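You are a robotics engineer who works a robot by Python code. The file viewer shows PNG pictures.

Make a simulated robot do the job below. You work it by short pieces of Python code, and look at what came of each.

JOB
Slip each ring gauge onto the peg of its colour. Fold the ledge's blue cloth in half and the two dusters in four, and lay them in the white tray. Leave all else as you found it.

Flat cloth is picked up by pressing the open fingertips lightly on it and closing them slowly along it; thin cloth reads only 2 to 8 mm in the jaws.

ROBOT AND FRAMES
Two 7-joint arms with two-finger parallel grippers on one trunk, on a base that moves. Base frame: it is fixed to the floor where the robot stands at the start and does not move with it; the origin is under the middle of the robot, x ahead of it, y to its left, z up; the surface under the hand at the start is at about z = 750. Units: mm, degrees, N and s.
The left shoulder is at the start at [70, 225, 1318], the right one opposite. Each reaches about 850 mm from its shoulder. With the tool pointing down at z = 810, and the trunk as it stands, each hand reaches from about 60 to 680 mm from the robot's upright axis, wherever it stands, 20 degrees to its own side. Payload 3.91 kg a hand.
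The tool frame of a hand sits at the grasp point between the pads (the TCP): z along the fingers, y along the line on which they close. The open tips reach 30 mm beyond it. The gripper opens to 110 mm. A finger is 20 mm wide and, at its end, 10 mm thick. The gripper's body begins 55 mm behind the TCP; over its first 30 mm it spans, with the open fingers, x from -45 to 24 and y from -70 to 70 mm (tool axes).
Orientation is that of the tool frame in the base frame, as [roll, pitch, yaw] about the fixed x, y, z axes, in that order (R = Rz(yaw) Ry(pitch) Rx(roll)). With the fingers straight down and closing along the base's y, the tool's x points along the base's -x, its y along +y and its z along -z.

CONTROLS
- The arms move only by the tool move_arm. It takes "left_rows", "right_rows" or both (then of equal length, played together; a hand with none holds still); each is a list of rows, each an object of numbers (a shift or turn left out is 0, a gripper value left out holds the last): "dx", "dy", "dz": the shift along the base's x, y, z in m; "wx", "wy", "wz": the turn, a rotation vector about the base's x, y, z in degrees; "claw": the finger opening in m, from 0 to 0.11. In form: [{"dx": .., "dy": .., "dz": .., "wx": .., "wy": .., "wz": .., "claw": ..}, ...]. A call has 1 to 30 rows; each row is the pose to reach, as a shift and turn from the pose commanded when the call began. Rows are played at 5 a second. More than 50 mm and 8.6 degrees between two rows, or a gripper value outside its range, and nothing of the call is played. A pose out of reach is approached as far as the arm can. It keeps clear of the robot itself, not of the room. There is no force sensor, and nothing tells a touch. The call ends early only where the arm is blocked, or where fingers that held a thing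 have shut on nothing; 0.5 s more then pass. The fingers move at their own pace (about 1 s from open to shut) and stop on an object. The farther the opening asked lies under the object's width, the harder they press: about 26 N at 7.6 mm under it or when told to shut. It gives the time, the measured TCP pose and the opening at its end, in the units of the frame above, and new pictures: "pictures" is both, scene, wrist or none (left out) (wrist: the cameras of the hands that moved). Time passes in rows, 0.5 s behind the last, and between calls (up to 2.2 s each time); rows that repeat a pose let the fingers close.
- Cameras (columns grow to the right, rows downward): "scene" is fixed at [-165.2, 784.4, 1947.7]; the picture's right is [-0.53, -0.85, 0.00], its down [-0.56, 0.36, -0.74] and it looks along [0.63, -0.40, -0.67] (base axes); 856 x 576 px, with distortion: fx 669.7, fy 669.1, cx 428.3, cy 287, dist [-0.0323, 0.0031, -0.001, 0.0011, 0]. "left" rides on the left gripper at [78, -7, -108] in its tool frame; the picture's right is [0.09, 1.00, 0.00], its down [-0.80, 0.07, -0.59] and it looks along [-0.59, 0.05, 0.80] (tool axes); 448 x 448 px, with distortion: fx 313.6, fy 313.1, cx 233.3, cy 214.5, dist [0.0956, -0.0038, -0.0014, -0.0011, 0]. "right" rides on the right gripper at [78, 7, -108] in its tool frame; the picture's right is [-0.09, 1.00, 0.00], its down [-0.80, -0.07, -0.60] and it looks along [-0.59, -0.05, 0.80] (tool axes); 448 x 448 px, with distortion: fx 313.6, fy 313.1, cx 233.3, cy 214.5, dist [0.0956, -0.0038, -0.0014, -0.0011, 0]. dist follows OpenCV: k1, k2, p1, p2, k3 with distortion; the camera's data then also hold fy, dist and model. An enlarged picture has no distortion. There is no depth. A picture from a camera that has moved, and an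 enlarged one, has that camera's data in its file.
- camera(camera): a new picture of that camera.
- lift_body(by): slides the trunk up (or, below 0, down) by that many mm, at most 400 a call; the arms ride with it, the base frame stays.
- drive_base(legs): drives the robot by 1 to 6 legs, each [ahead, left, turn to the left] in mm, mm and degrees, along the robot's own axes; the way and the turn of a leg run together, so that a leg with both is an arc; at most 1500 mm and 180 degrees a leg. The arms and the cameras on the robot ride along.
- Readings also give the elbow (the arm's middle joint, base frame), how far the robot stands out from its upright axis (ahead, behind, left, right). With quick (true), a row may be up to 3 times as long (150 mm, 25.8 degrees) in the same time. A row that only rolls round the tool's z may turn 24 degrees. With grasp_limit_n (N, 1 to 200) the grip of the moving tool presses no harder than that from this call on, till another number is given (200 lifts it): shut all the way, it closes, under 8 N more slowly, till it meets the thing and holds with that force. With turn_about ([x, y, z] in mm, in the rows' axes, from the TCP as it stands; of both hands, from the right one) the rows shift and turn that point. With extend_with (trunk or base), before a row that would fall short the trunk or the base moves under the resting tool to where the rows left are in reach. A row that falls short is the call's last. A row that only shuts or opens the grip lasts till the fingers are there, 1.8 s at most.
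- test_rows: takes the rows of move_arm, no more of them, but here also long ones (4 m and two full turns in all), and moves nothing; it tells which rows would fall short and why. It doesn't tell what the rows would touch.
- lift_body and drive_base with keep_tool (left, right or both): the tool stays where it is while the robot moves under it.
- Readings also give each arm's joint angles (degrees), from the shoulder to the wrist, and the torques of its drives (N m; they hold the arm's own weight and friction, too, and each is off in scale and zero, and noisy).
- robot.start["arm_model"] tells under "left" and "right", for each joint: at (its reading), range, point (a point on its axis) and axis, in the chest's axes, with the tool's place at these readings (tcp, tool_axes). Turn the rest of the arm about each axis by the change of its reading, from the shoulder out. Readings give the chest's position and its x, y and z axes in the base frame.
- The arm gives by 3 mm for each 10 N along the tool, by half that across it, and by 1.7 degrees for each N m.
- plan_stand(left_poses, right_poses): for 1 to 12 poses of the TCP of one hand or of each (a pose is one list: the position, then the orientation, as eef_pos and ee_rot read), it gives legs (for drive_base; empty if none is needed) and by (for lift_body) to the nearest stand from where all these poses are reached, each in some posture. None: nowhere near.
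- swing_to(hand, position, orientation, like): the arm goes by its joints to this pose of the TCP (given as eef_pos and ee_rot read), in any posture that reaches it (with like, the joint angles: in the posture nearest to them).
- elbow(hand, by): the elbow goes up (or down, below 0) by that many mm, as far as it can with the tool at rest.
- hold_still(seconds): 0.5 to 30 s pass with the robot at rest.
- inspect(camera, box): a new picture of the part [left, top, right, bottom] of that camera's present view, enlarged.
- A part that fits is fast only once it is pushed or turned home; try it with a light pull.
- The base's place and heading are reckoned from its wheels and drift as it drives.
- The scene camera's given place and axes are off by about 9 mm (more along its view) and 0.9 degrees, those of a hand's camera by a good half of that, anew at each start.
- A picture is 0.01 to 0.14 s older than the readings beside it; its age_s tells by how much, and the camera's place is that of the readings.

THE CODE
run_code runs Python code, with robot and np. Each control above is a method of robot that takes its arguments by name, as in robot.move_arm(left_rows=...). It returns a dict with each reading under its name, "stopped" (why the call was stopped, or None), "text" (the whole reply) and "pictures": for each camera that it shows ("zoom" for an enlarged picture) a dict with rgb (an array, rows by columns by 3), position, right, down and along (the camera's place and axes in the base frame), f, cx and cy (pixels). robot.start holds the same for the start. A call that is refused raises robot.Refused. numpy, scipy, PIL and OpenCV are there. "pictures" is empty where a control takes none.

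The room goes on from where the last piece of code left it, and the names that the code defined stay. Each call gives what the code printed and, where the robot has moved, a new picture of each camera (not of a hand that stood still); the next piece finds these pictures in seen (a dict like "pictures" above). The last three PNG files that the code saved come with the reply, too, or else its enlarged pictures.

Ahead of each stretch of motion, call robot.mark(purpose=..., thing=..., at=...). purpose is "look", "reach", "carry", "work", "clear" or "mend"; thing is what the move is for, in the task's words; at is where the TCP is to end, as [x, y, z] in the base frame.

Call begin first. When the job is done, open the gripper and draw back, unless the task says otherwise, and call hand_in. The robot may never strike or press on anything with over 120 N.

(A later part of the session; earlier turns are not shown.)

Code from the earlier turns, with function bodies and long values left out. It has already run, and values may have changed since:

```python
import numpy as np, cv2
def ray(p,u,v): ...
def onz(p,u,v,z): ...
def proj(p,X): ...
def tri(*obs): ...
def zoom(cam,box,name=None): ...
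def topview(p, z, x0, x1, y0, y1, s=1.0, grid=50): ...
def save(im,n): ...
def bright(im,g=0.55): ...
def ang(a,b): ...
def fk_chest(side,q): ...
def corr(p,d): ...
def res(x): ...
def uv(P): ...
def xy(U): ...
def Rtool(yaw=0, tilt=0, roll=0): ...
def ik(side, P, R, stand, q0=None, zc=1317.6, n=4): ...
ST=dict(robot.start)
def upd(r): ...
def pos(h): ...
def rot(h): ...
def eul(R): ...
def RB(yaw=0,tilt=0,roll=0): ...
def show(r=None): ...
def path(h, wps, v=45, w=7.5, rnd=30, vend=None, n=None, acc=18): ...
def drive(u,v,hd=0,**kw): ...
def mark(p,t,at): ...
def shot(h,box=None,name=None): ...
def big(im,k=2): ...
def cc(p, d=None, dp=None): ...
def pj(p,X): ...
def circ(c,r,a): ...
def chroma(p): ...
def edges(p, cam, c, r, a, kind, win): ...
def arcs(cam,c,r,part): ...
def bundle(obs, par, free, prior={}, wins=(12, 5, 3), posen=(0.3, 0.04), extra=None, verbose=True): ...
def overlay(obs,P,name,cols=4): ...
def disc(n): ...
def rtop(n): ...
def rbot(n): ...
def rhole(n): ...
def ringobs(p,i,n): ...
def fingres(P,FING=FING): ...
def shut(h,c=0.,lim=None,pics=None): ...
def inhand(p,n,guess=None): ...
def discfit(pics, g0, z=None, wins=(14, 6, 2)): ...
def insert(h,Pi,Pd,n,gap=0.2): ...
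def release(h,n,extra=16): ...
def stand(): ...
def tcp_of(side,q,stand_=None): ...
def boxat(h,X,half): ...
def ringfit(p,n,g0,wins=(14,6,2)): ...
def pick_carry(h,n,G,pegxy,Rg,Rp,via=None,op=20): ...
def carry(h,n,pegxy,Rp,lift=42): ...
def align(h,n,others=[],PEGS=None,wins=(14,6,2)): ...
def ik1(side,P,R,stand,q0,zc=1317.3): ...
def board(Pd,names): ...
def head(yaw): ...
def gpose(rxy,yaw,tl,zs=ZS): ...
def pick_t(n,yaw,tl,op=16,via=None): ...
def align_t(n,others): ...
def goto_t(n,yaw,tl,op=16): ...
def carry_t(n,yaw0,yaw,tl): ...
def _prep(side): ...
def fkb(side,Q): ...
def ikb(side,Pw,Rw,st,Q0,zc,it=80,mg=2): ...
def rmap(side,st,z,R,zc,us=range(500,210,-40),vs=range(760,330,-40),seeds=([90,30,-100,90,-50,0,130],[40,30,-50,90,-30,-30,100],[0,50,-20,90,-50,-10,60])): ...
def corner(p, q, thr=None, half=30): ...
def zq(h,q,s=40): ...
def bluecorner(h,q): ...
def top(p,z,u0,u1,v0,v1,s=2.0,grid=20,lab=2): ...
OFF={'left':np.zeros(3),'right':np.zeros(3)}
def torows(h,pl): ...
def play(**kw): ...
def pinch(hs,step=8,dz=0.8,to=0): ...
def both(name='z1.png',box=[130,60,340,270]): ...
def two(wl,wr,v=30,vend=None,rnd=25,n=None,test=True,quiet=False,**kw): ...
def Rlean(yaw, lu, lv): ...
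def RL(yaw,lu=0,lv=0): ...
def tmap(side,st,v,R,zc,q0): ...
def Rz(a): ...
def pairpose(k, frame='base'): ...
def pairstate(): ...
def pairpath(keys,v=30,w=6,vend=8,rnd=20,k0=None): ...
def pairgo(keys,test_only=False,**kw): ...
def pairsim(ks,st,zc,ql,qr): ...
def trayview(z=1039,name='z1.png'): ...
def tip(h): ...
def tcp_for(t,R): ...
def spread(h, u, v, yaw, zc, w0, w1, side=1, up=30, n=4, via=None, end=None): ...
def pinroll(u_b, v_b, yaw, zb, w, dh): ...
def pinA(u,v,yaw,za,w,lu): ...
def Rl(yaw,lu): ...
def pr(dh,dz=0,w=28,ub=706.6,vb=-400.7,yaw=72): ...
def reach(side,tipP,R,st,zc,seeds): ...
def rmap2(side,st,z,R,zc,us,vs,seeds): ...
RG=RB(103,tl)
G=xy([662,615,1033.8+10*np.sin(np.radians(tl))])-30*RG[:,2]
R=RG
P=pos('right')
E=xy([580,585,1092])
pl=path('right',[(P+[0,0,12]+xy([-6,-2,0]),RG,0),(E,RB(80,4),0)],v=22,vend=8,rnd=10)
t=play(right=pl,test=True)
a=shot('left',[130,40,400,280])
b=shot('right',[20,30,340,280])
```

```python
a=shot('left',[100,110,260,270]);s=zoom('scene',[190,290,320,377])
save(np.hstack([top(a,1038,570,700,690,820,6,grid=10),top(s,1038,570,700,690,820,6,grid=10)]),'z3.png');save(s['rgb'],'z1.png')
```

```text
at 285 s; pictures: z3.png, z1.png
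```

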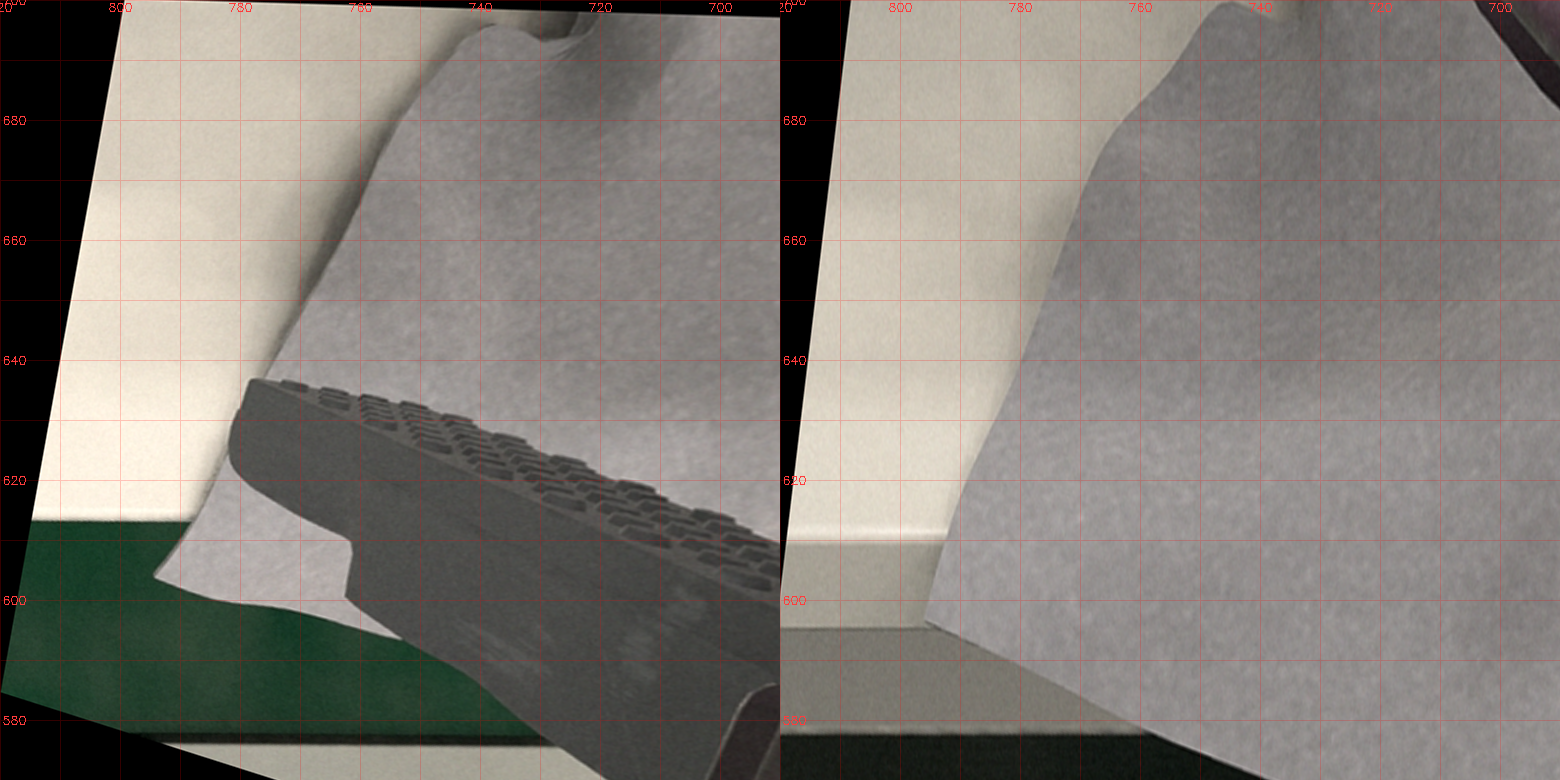

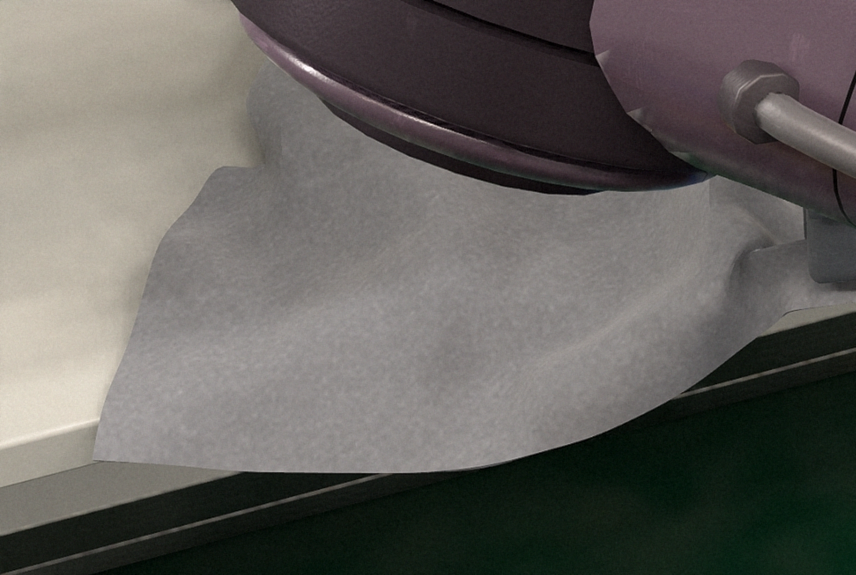

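```python
for tl in (0,-5,-10,-15):
    RGl=RB(-110,tl);GL=xy([632.5,764+abs(tl)*0.1,1035.0+10*np.sin(np.radians(abs(tl)))])-30*RGl[:,2]
    wl=[(GL+[0,0,28],RGl,27),(GL,None,None)]
    a=path('left',wl,v=30,vend=3,rnd=12)
    t=play(left=a,test=True)
    if 'every row' in t['text']: break
print(tl)
if 'every row' in t['text']:
    mark('reach','grey duster',GL)
    play(left=a);print(pos('left')-GL);OFF['left']=np.array([0,0,min(0,GL[2]-pos('left')[2])])
    a=shot('left',[130,60,340,270]);save(big(a['rgb'],1.7),'z1.png')
```

```text
6 rows: left hand would fall short: row 3, 4, 5, 6 (row 3: joint 3 at its end (1 is at the shoulder); short by 17.0 mm and 4.0 degrees; another posture of the arm reaches the last pose; with extend_with the robot looks for a place from which the rows are in reach)
6 rows: left hand would fall short: row 4, 5, 6 (row 4: joint 3 at its end (1 is at the shoulder); short by 9.0 mm and 2.0 degrees; another posture of the arm reaches the last pose; with extend_with the robot looks for a place from which the rows are in reach)
6 rows: every row is in reach
-10
left uvz [ 632.9  760.7 1070.2] rpy [179.9 -10.   60.1] w 26.5 q [  91.   -6. -138.   27.  -61.   33.  -13.] el [ 344.  599. 1393.]
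right uvz [ 578.3  580.3 1091.7] rpy [ 180.     4.  -109.9] w 2.2 q [  97.    3. -110.   70.  -70.   11.  116.] el [ 593.  280. 1428.]
t 287.0 base uv [161.2 233.2] 37.6 chest z 1400.0 stopped None
[2.2 0.2 3.9]
at 287 s; pictures: scene, left, z1.png
```

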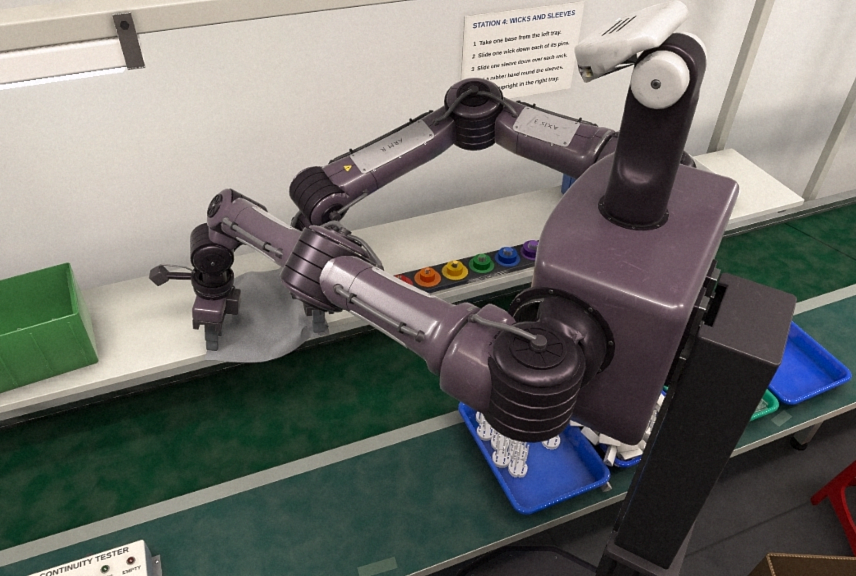

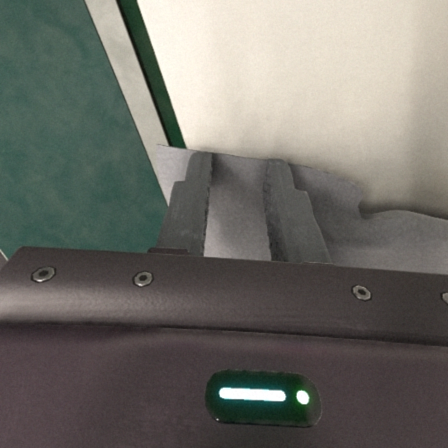

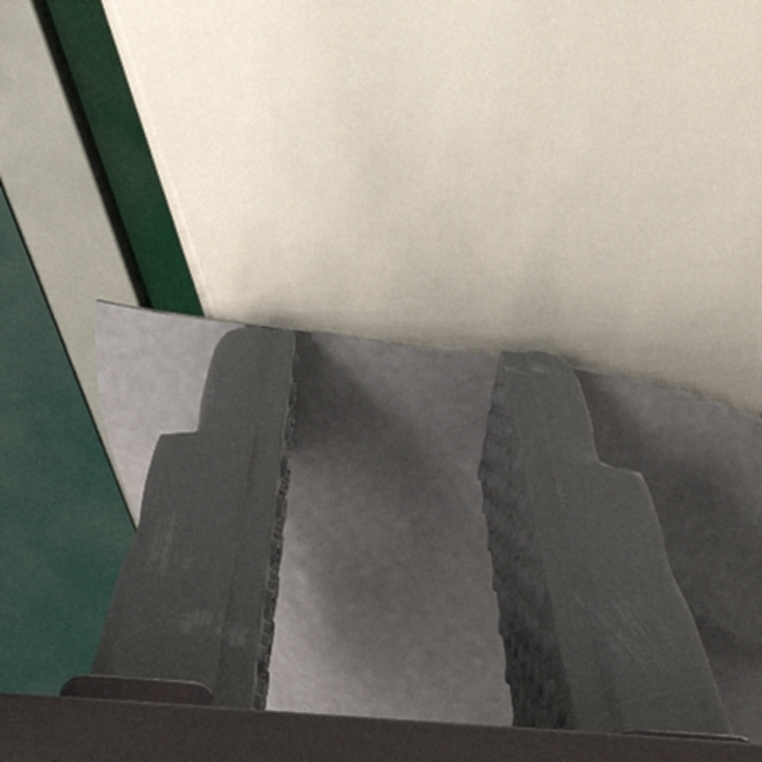

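```python
P=pos('left')+[0,0,-3.8];R=RGl
pl=[(P+[0,0,0.1*i],R,w) for i,w in enumerate((23,19,15,11,7,3,0,0,0))]
play(left=pl,quiet=True);print(pos('left')-P,ST['left_gripper_width']);OFF['left']=np.array([0,0,pl[-1][0][2]-pos('left')[2]])
a=shot('left',[130,60,340,270]);save(big(a['rgb'],1.7),'z1.png');print(pairstate())
```

```text
[ 0.6 -0.6  3.8] 2.0
[ 607.1  673.9 1051.1  -17.2  191.    -0.     9.9    3.9  -20.8]
at 291 s; pictures: scene, left, z1.png
```

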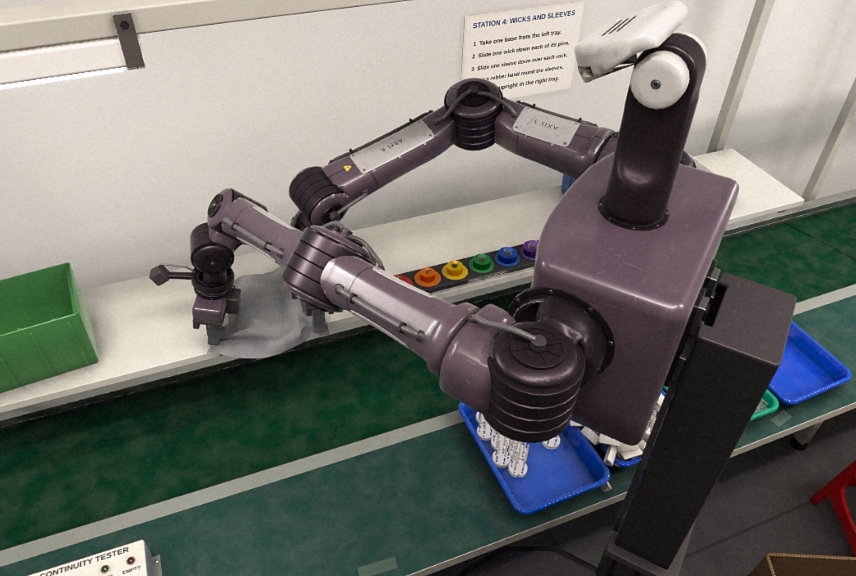

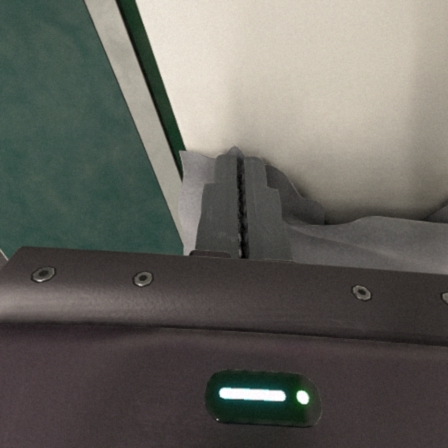

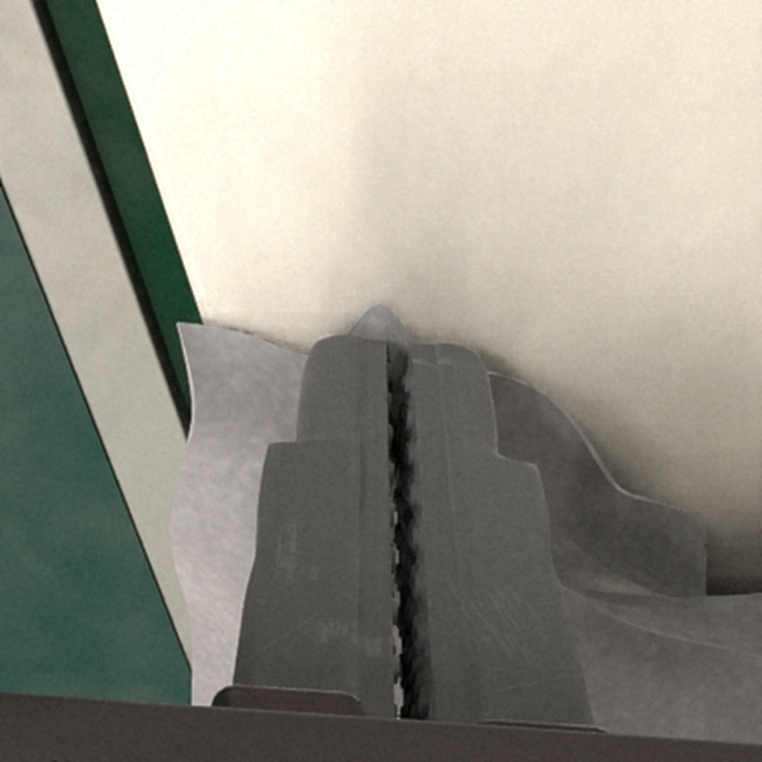

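```python
st=stand();sl=[list(ST['left_joint angles']),[100,35,-110,90,-60,10,100]];sr=[list(ST['right_joint angles']),[100,35,-110,90,-60,10,100]]
us=list(range(530,220,-30));vs=list(range(740,340,-30))
for zc in (1400,1340):
    ms=[rmap2('left',st,752,Rtool(-90),zc,us,vs,sl),rmap2('right',st,752,Rtool(90),zc,us,vs,sr),rmap2('left',st,960,Rtool(-90),zc,us,vs,sl),rmap2('right',st,960,Rtool(90),zc,us,vs,sr)]
    print(zc,vs[0],vs[-1])
    for i,u in enumerate(us): print(u,' | '.join(m[i] for m in ms))
mark('carry','grey duster',xy([420,570,1100]))
keys=[[598,674,1068,-15,193,0,8,3,0],[520,672,1075,-5,193,0,3,3,0],[410,660,1070,0,193,0,0,3,0]]
pairgo(keys,test_only=True,v=30,vend=10)
```

```text
1400 740 350
530 ....########## | .......####### | ############## | ....##########
500 ..############ | .......####### | ############## | ....##########
470 ############## | ......######## | ############## | ....##########
440 ############## | ......######## | ############## | ....##########
410 ############## | ......######## | ############## | ....##########
380 ############## | ......######## | ############## | .....#########
350 ############## | ......######## | ############## | .....#########
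320 ############## | ......######## | ############## | ......########
290 ############## | .......####### | ############## | .......#######
260 ############## | .......####### | ############## | ........######
230 ############## | .......####### | ############## | .........#####
1340 740 350
530 .############# | ......######## | ############## | ....##########
500 ############## | .....######### | ############## | ....##########
470 ############## | .....######### | ############## | ....##########
440 ############## | .....######### | ############## | ....##########
410 ############## | .....######### | ############## | ....##########
380 ############## | .....######### | ############## | .....#########
350 ############## | .....######### | ############## | .....#########
320 ############## | .....######### | ############## | ......########
290 ############## | ......######## | ############## | .......#######
260 ############## | ......######## | ########....## | ........#####.
230 ############## | ......######## | ######........ | ..........##..
10 rows: every row is in reach
at 291 s; pictures: scene
```

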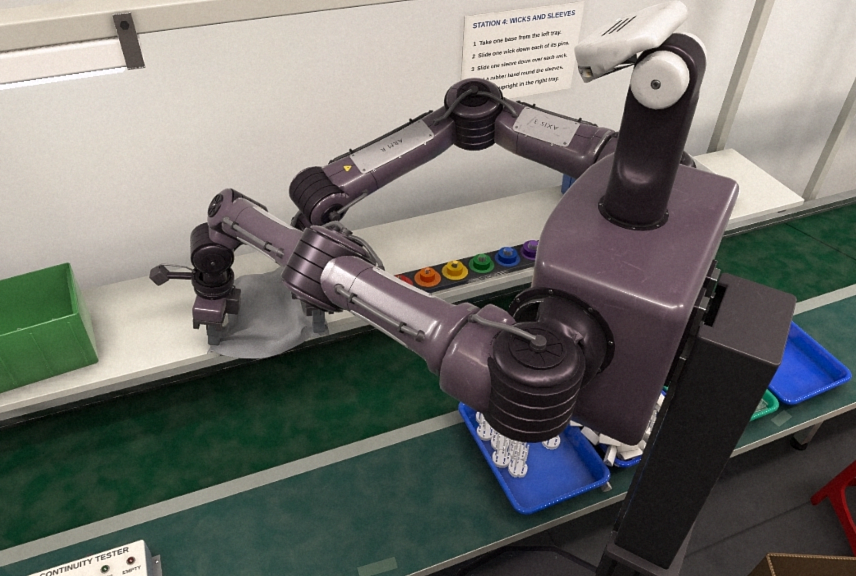

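```python
keys=[[598,674,1068,-15,193,0,8,3,0],[520,672,1075,-5,193,0,3,3,0],[410,650,1068,0,193,0,0,3,0],[320,550,1000,0,193,0,0,0,0]]
mark('carry','grey duster',xy([320,453,1030]))
r=pairgo(keys,v=32,vend=8,rnd=40)
show()
a=shot('left');b=shot('right');save(np.hstack([big(a['rgb'],1.7),big(b['rgb'],1.7)]),'z1.png')
```

```text
15 rows: every row is in reach
left uvz [ 316.4  645.5 1029.4] rpy [179.9   0.4  80.1] w 2.0 q [ 100.   56. -124.  121.  -64.   -8.   24.] el [  80.  752. 1419.]
right uvz [ 319.7  453.4 1030.3] rpy [179.7   0.  -99.8] w 2.2 q [  90.   -7. -110.  108.  -70.   -6.  152.] el [ 556.  321. 1391.]
t 295.0 base uv [161.2 233.1] 37.6 chest z 1397.1 stopped None
pair [318.  549.3 999.9   0.9 191.9  -0.1  -0.4   0.   -0.9]
left uvz [ 316.4  645.5 1029.4] rpy [179.9   0.4  80.1] w 2.0 q [ 100.   56. -124.  121.  -64.   -8.   24.] el [  80.  752. 1419.]
right uvz [ 319.7  453.4 1030.3] rpy [179.7   0.  -99.8] w 2.2 q [  90.   -7. -110.  108.  -70.   -6.  152.] el [ 556.  321. 1391.]
t 295.0 base uv [161.2 233.1] 37.6 chest z 1397.1 stopped None
at 295 s; pictures: scene, right, left, z1.png
```

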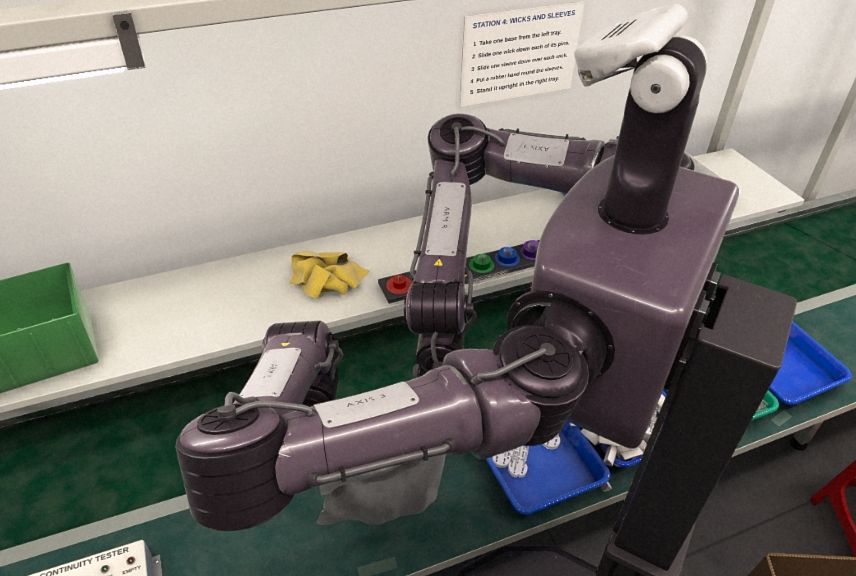

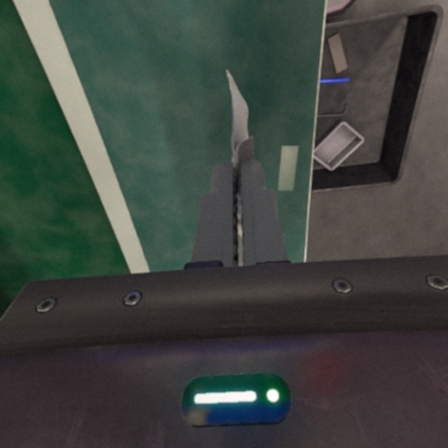

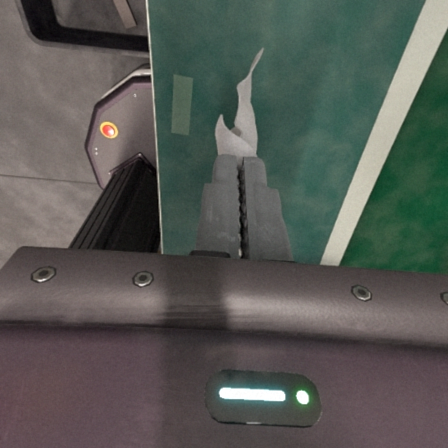

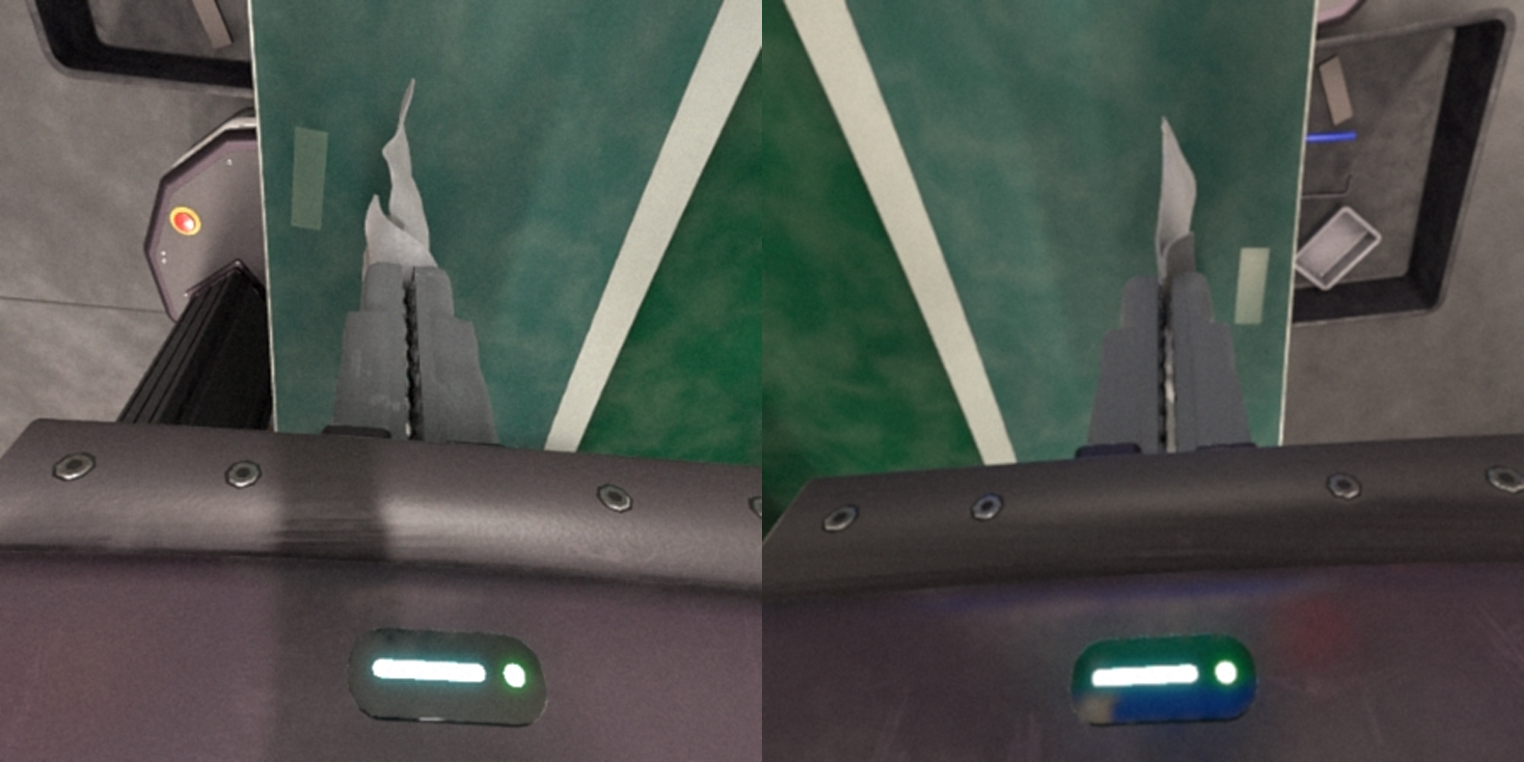

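```python
s=zoom('scene',[295,430,465,545]);a=shot('left',[190,30,310,150]);b=shot('right',[180,50,300,170])
save(s['rgb'],'z1.png');save(np.hstack([a['rgb'],b['rgb']]),'z2.png');H0=(s,a,b)
```

```text
at 297 s; pictures: z1.png, z2.png
```

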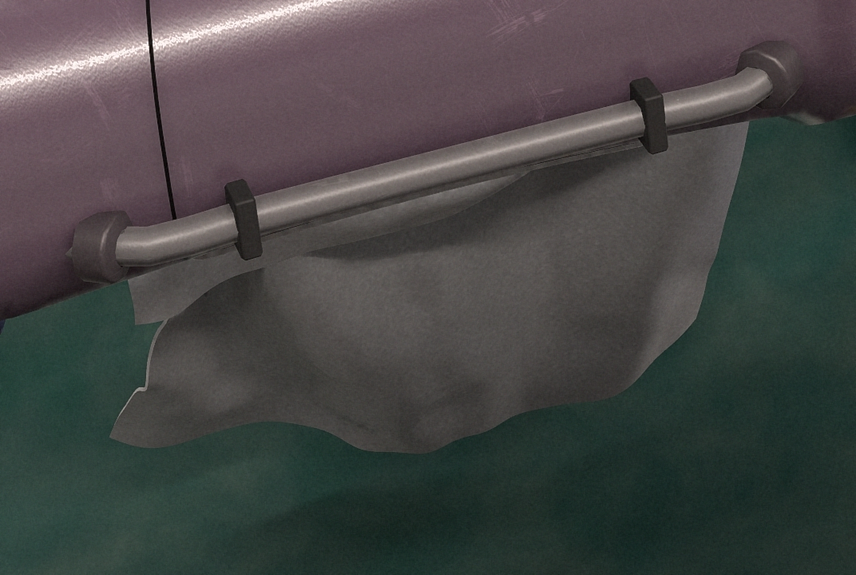

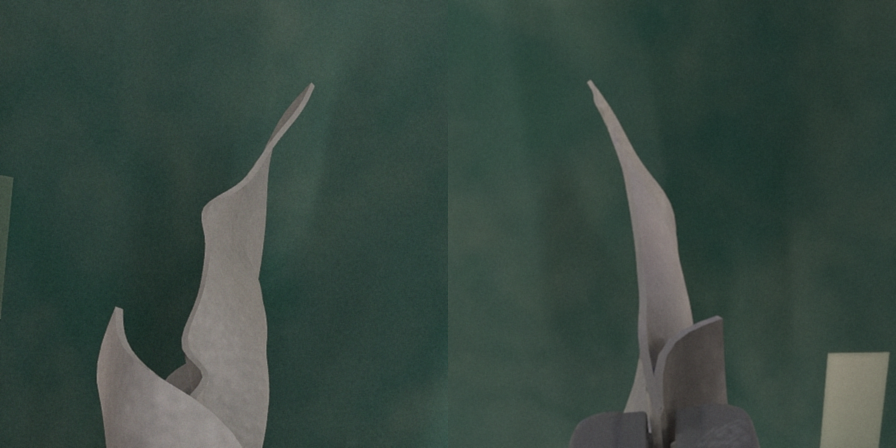

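```python
cs,ca,cb=cc(s),cc(a),cc(b)
for n,o in dict(BL=[(cs,110,436),(ca,312,83)],BR=[(cs,697,319),(cb,590-448,80)],TL=[(cs,135,324),(ca,118,308)]).items():
    X,e=tri(*o);print(n,uv(X),e)
print(tip('left'),tip('right'))
```

```text
BL [348.  674.6 827.7] [1.7, 1.7]
BR [339.  447.5 781.8] [0.5, 0.5]
TL [305.7 664.4 964.7] [1.2, 1.2]
[316.4 645.3 999.4] [ 319.5  453.4 1000.3]
at 297 s; pictures: none, as the robot has not moved
```

```python
keys=[[268,548,975,0,198,0,0,0,0],[275,548,961,0,200,0,0,0,0],[350,548,946,0,200,2,0,0,0],[405,548,897,0,200,6,0,0,0],[472,548,818,0,200,12,0,0,0],[520,548,768,0,200,16,0,0,0]]
mark('work','grey duster',xy([512,448,797]))
r=pairgo(keys,v=24,vend=8,rnd=25)
show()
a=shot('left');b=shot('right');save(np.hstack([big(a['rgb'],1.7),big(b['rgb'],1.7)]),'z1.png')
save(np.hstack([top(a,752,240,560,400,700,2.5),top(b,752,240,560,400,700,2.5)]),'z2.png')
```

```text
19 rows: every row is in reach
left uvz [512.  648.8 797.3] rpy [164.2  -0.3  80.4] w 2.0 q [  63.   18. -121.   57.  -28.   -5.    7.] el [ 239.  666. 1260.]
right uvz [512.5 448.8 796.9] rpy [-163.8    0.1  -99.9] w 2.2 q [  62.    0. -126.   66.  -52.  -28.  110.] el [ 554.  266. 1249.]
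t 302.1 base uv [161.2 233.1] 37.6 chest z 1400.7 stopped None
pair [520.5 548.9 768.3   0.2 200.2  16.    0.3   0.    0.3]
left uvz [512.  648.8 797.3] rpy [164.2  -0.3  80.4] w 2.0 q [  63.   18. -121.   57.  -28.   -5.    7.] el [ 239.  666. 1260.]
right uvz [512.5 448.8 796.9] rpy [-163.8    0.1  -99.9] w 2.2 q [  62.    0. -126.   66.  -52.  -28.  110.] el [ 554.  266. 1249.]
t 302.1 base uv [161.2 233.1] 37.6 chest z 1400.7 stopped None
at 302 s; pictures: scene, right, left, z1.png, z2.png
```

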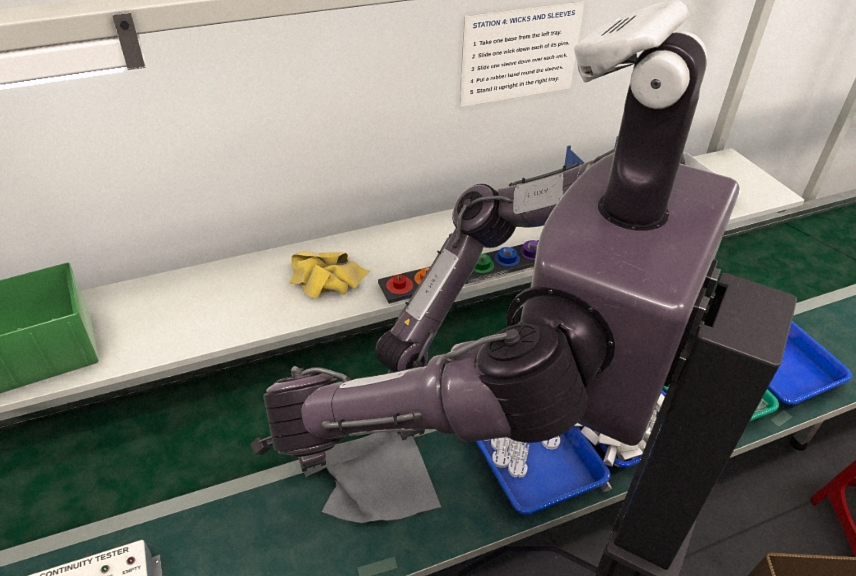

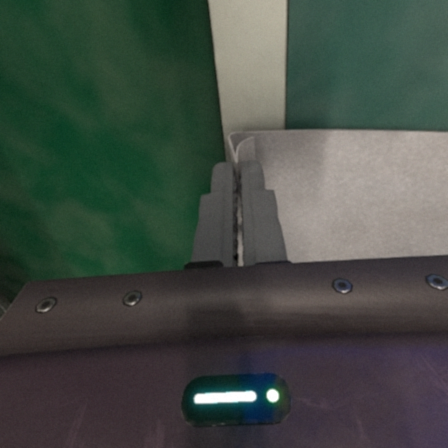

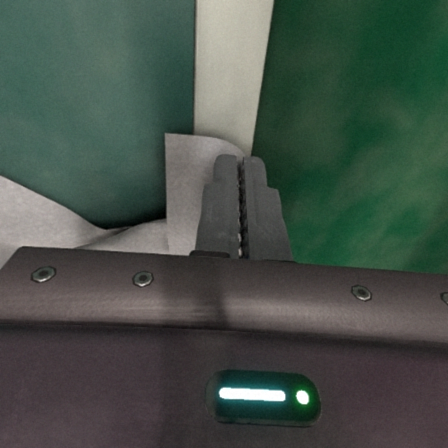

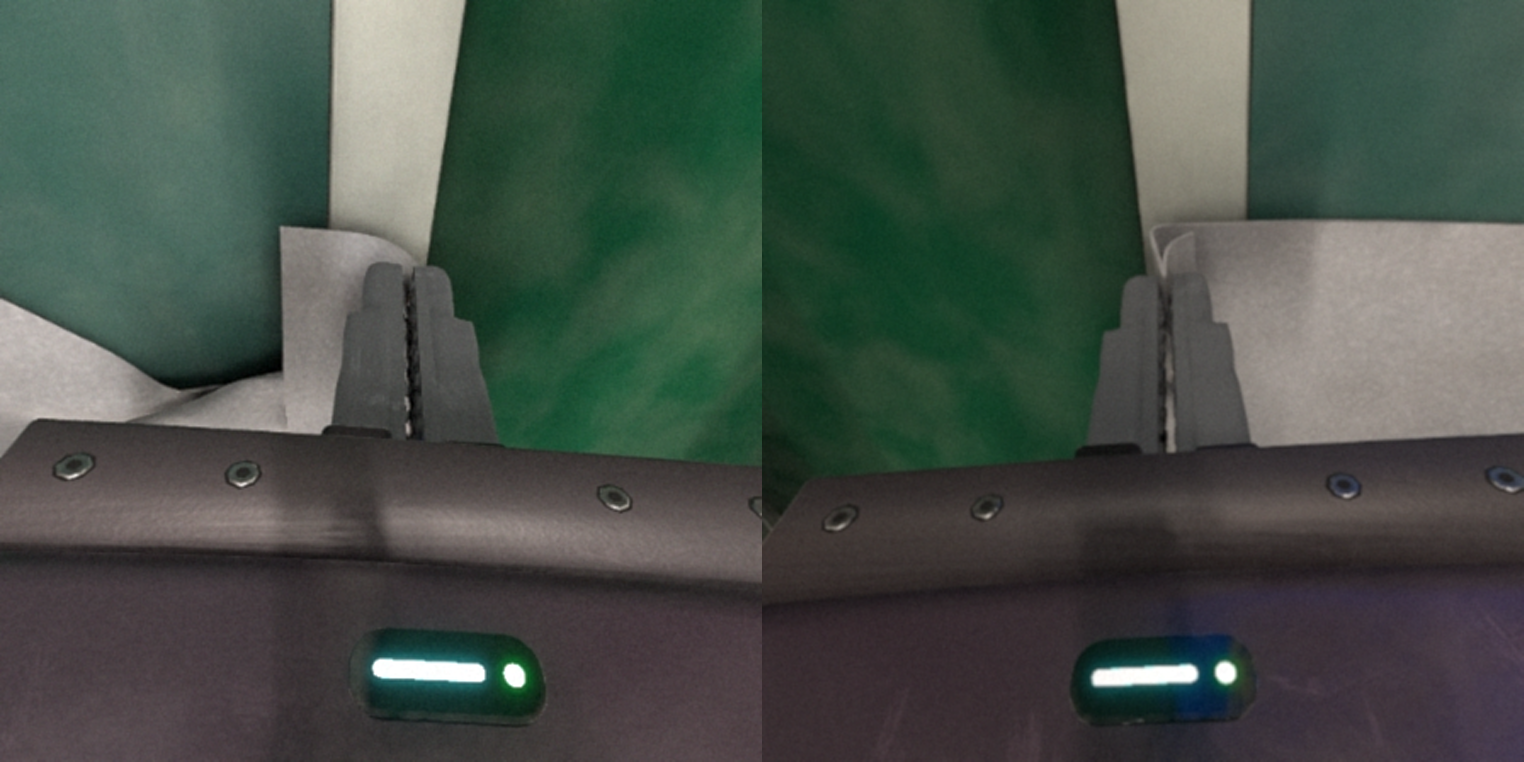

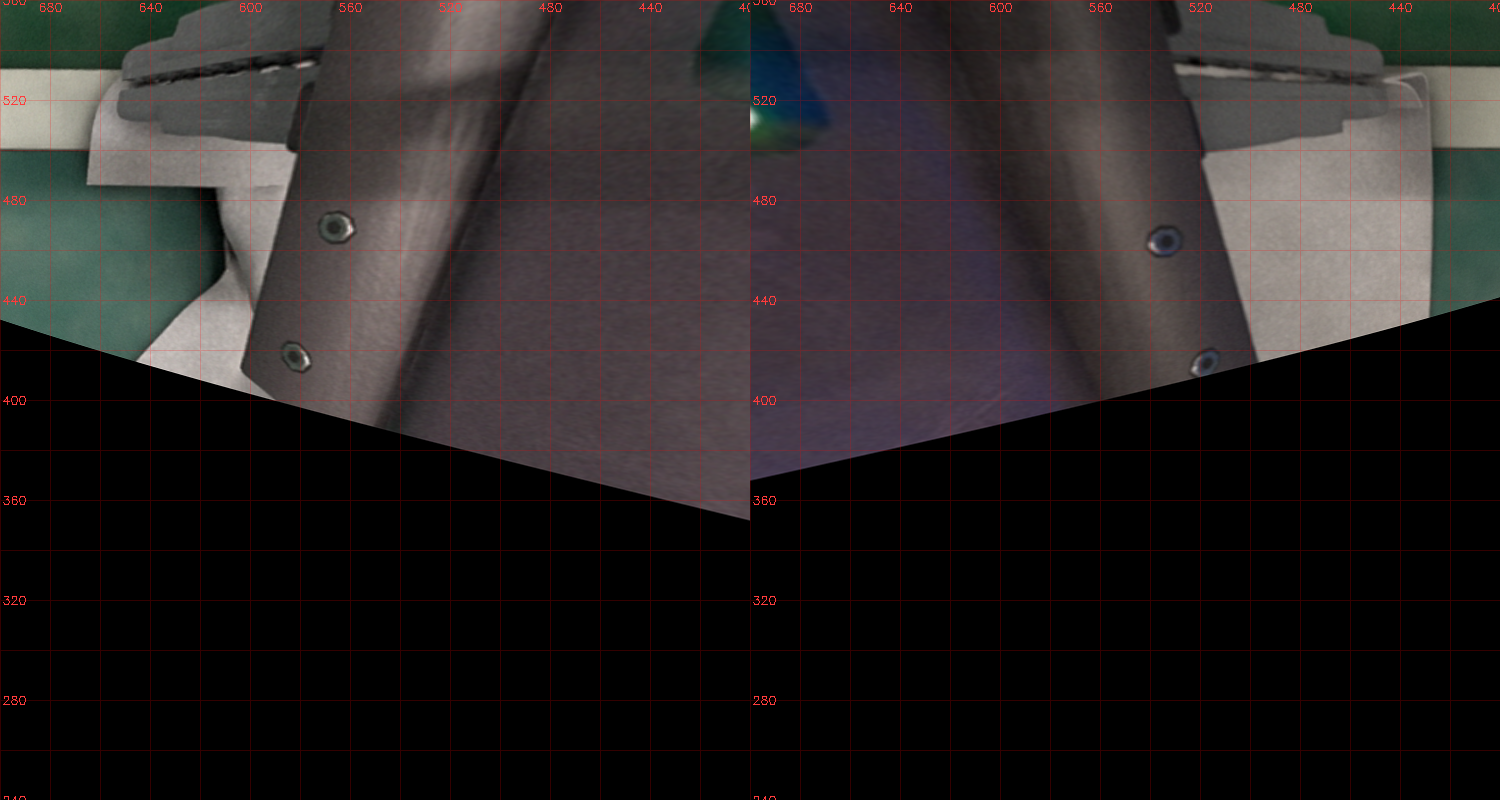

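```python
s=zoom('scene',[295,420,460,531]);a=shot('left',[0,110,260,280])
save(big(s['rgb'],1.3),'z1.png');save(big(a['rgb'],2),'z2.png');save(top(s,752,260,560,400,700,3),'z3.png')
```

```text
at 302 s; pictures: z1.png, z2.png, z3.png
```

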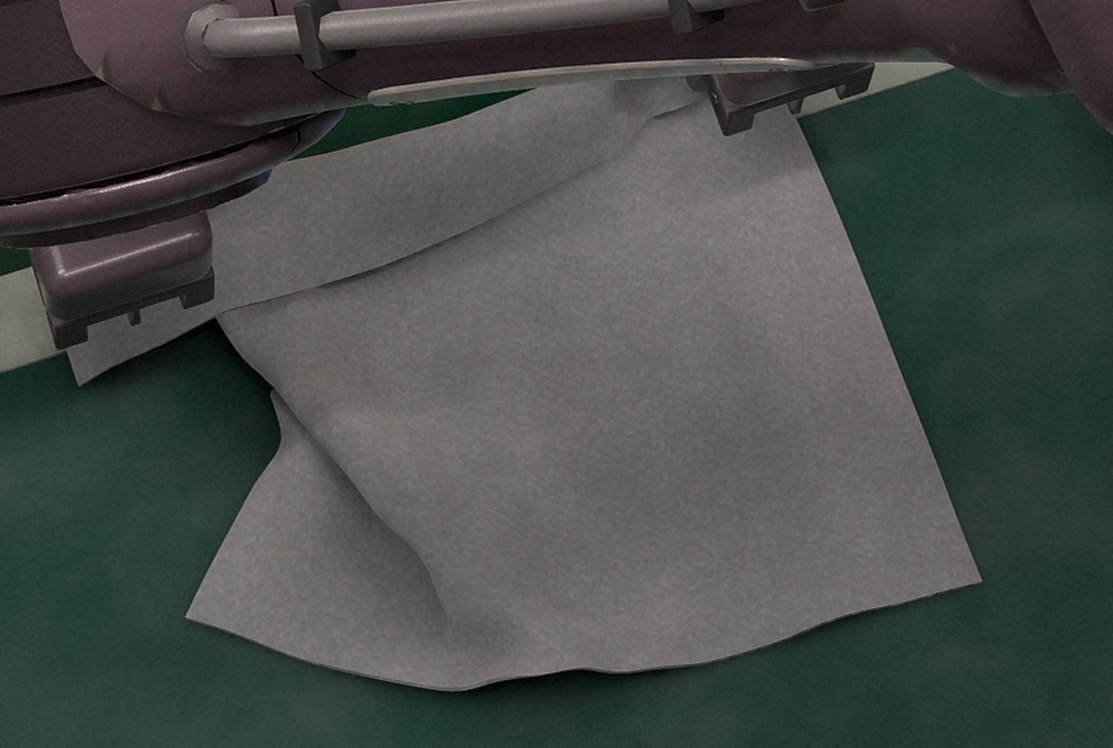

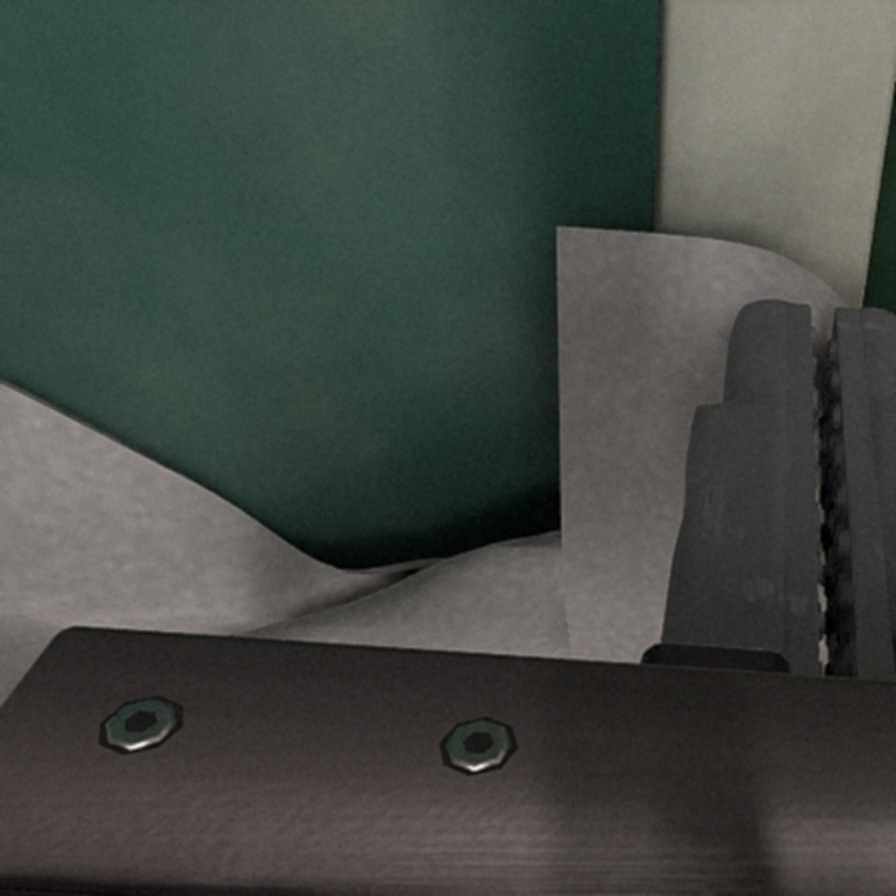

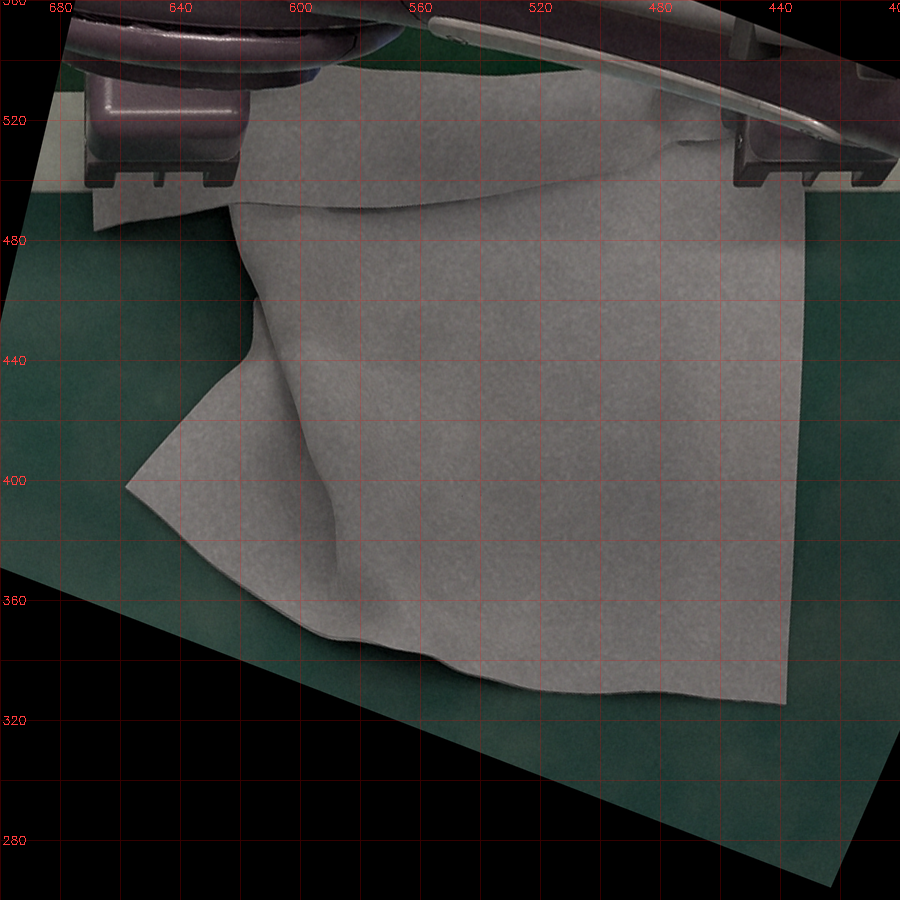

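```python
keys=[[490,548,850,0,200,12,0,0,0],[440,548,930,0,201,6,0,0,0],[385,548,985,0,202,0,0,0,-10],[300,548,985,0,202,0,0,0,-18],[256,545,975,0,202,0,0,0,-22]]
mark('mend','grey duster',xy([256,444,1016]))
r=pairgo(keys,v=30,vend=6,rnd=30)
s=zoom('scene',[295,440,475,561]);a=shot('left',[180,20,320,160]);b=shot('right',[170,30,310,170])
save(s['rgb'],'z1.png');save(np.hstack([a['rgb'],b['rgb']]),'z2.png')
```

```text
16 rows: every row is in reach
left uvz [255.2 645.7 994. ] rpy [179.7   0.   80.4] w 2.0 q [  92.   67. -125.  124.  -61.  -17.   15.] el [  21.  747. 1394.]
right uvz [ 256.2  443.8 1016.6] rpy [180.    0.1 -99.9] w 2.2 q [  82.  -16. -109.  105.  -76.  -12.  159.] el [ 515.  348. 1354.]
t 306.2 base uv [161.2 233.1] 37.6 chest z 1400.2 stopped None
pair [255.8 544.8 975.3   0.2 201.8   0.2  -0.    0.1 -22.6]
at 307 s; pictures: scene, right, left, z1.png, z2.png
```

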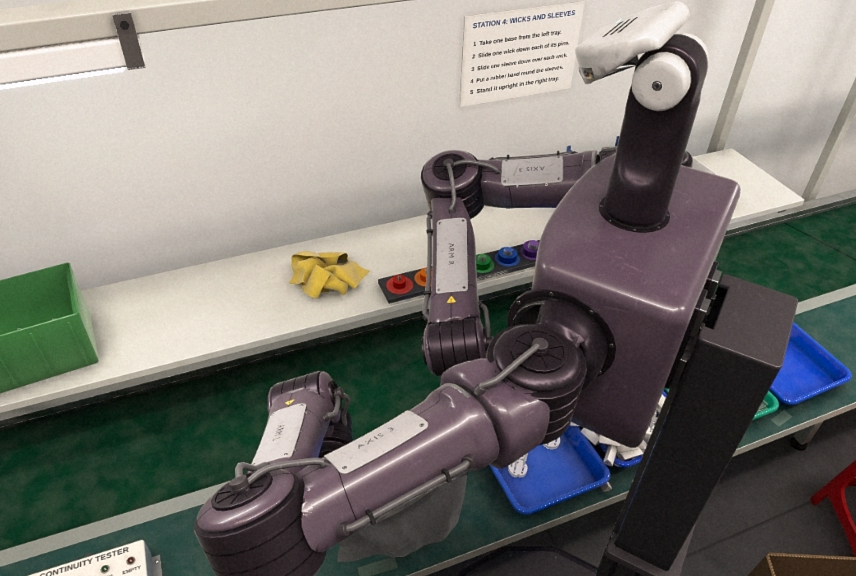

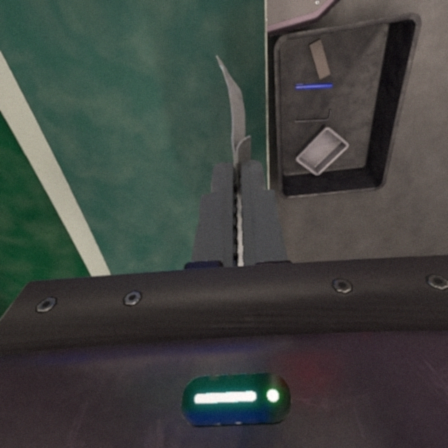

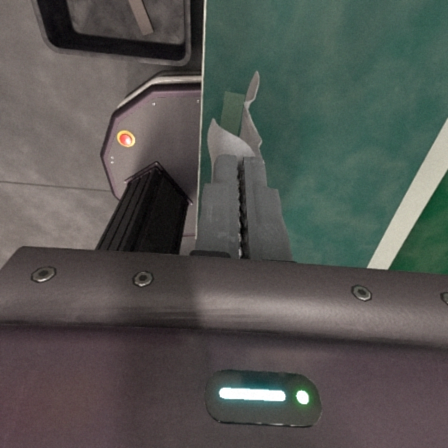

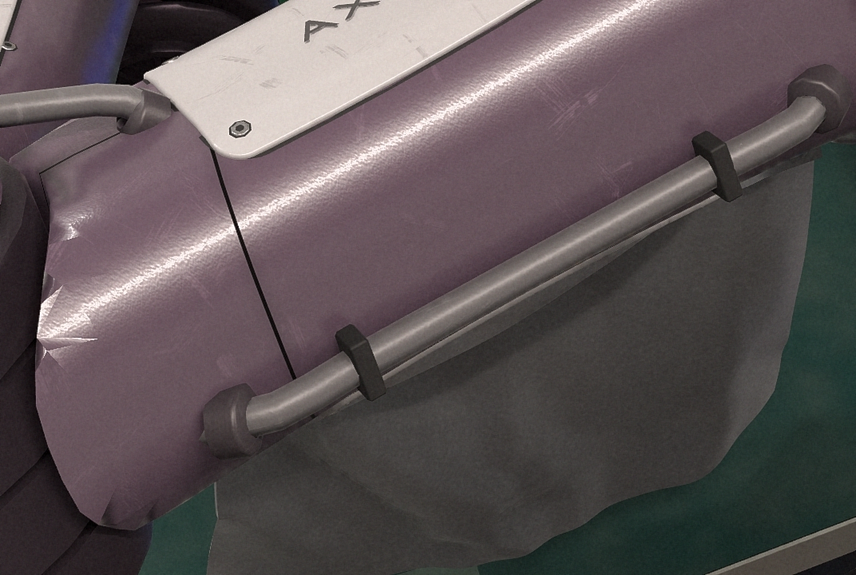

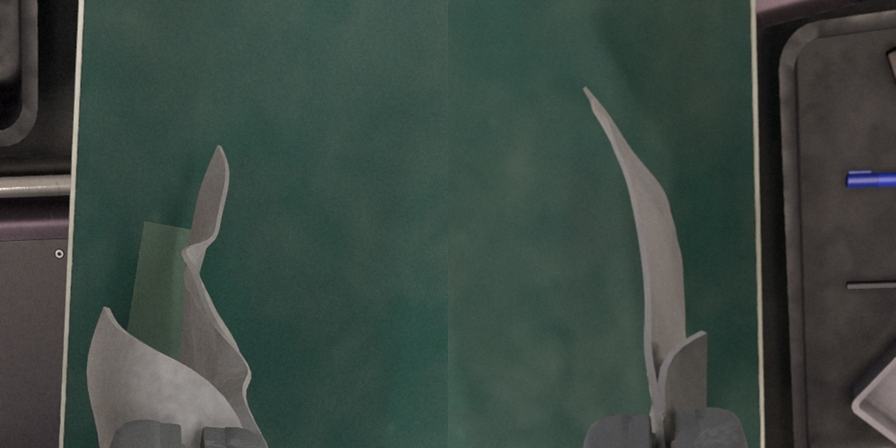

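```python
s2=zoom('scene',[320,510,418,576]);save(bright(s2['rgb']) if False else s2['rgb'],'z1.png')
cs,ca,cb=cc(s),cc(a),cc(b)
X,e=tri((cs,775,393),(cb,585-448,88));print('BR',uv(X),e)
for z in (770,780,790,800,810): print(z,uv(onz(ca,219,146,z)),pj(cc(s2),onz(ca,219,146,z)[None]))
```

```text
BR [278.7 424.4 761.7] [2.9, 2.9]
770 [268.9 656.3 770. ] [[186.4 501.4]]
780 [268.2 658.4 780. ] [[174.5 486. ]]
790 [267.4 660.4 790. ] [[162.3 470.4]]
800 [266.7 662.5 800. ] [[150.  454.6]]
810 [266.  664.6 810. ] [[137.5 438.6]]
at 308 s; pictures: z1.png
```

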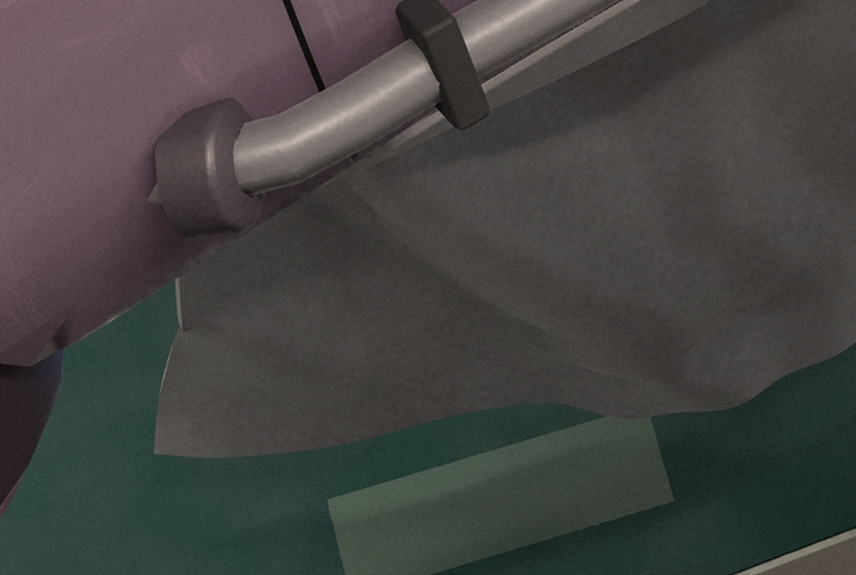

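```python
def LR(L,R,v=545,lean=0,D=203):
    dz=L[1]-R[1];sep=np.sqrt(D*D-dz*dz);a=np.degrees(np.arcsin((R[0]-L[0])/sep))
    return [(L[0]+R[0])/2,v,(L[1]+R[1])/2,a,sep,lean,0,0,dz]
keys=[LR((256,936),(276,970),546),LR((268,913),(335,961),548),LR((345,896),(390,939),548,3),LR((405,857),(440,899),547,7)]
mark('work','grey duster',xy([436,450,929]))
r=pairgo(keys,v=22,w=6,vend=8,rnd=20)
s=zoom('scene',[295,430,475,551]);a=shot('left');b=shot('right')
save(s['rgb'],'z1.png');save(np.hstack([top(a,752,220,540,400,700,2.5),top(b,752,220,540,400,700,2.5)]),'z2.png')
```

```text
12 rows: every row is in reach
left uvz [402.4 644.5 886.3] rpy [172.9   0.1  90.2] w 2.0 q [  75.   39. -119.   92.  -45.  -16.   23.] el [ 162.  733. 1327.]
right uvz [436.7 448.9 928.3] rpy [-173.2   -0.2  -89.2] w 2.2 q [  83.    1. -125.   96.  -60.  -16.  123.] el [ 585.  288. 1353.]
t 311.2 base uv [161.2 233.1] 37.6 chest z 1400.3 stopped None
pair [423.1 547.3 877.5   9.9 198.6   7.   -0.1  -0.1 -42. ]
at 311 s; pictures: scene, right, left, z1.png, z2.png
```

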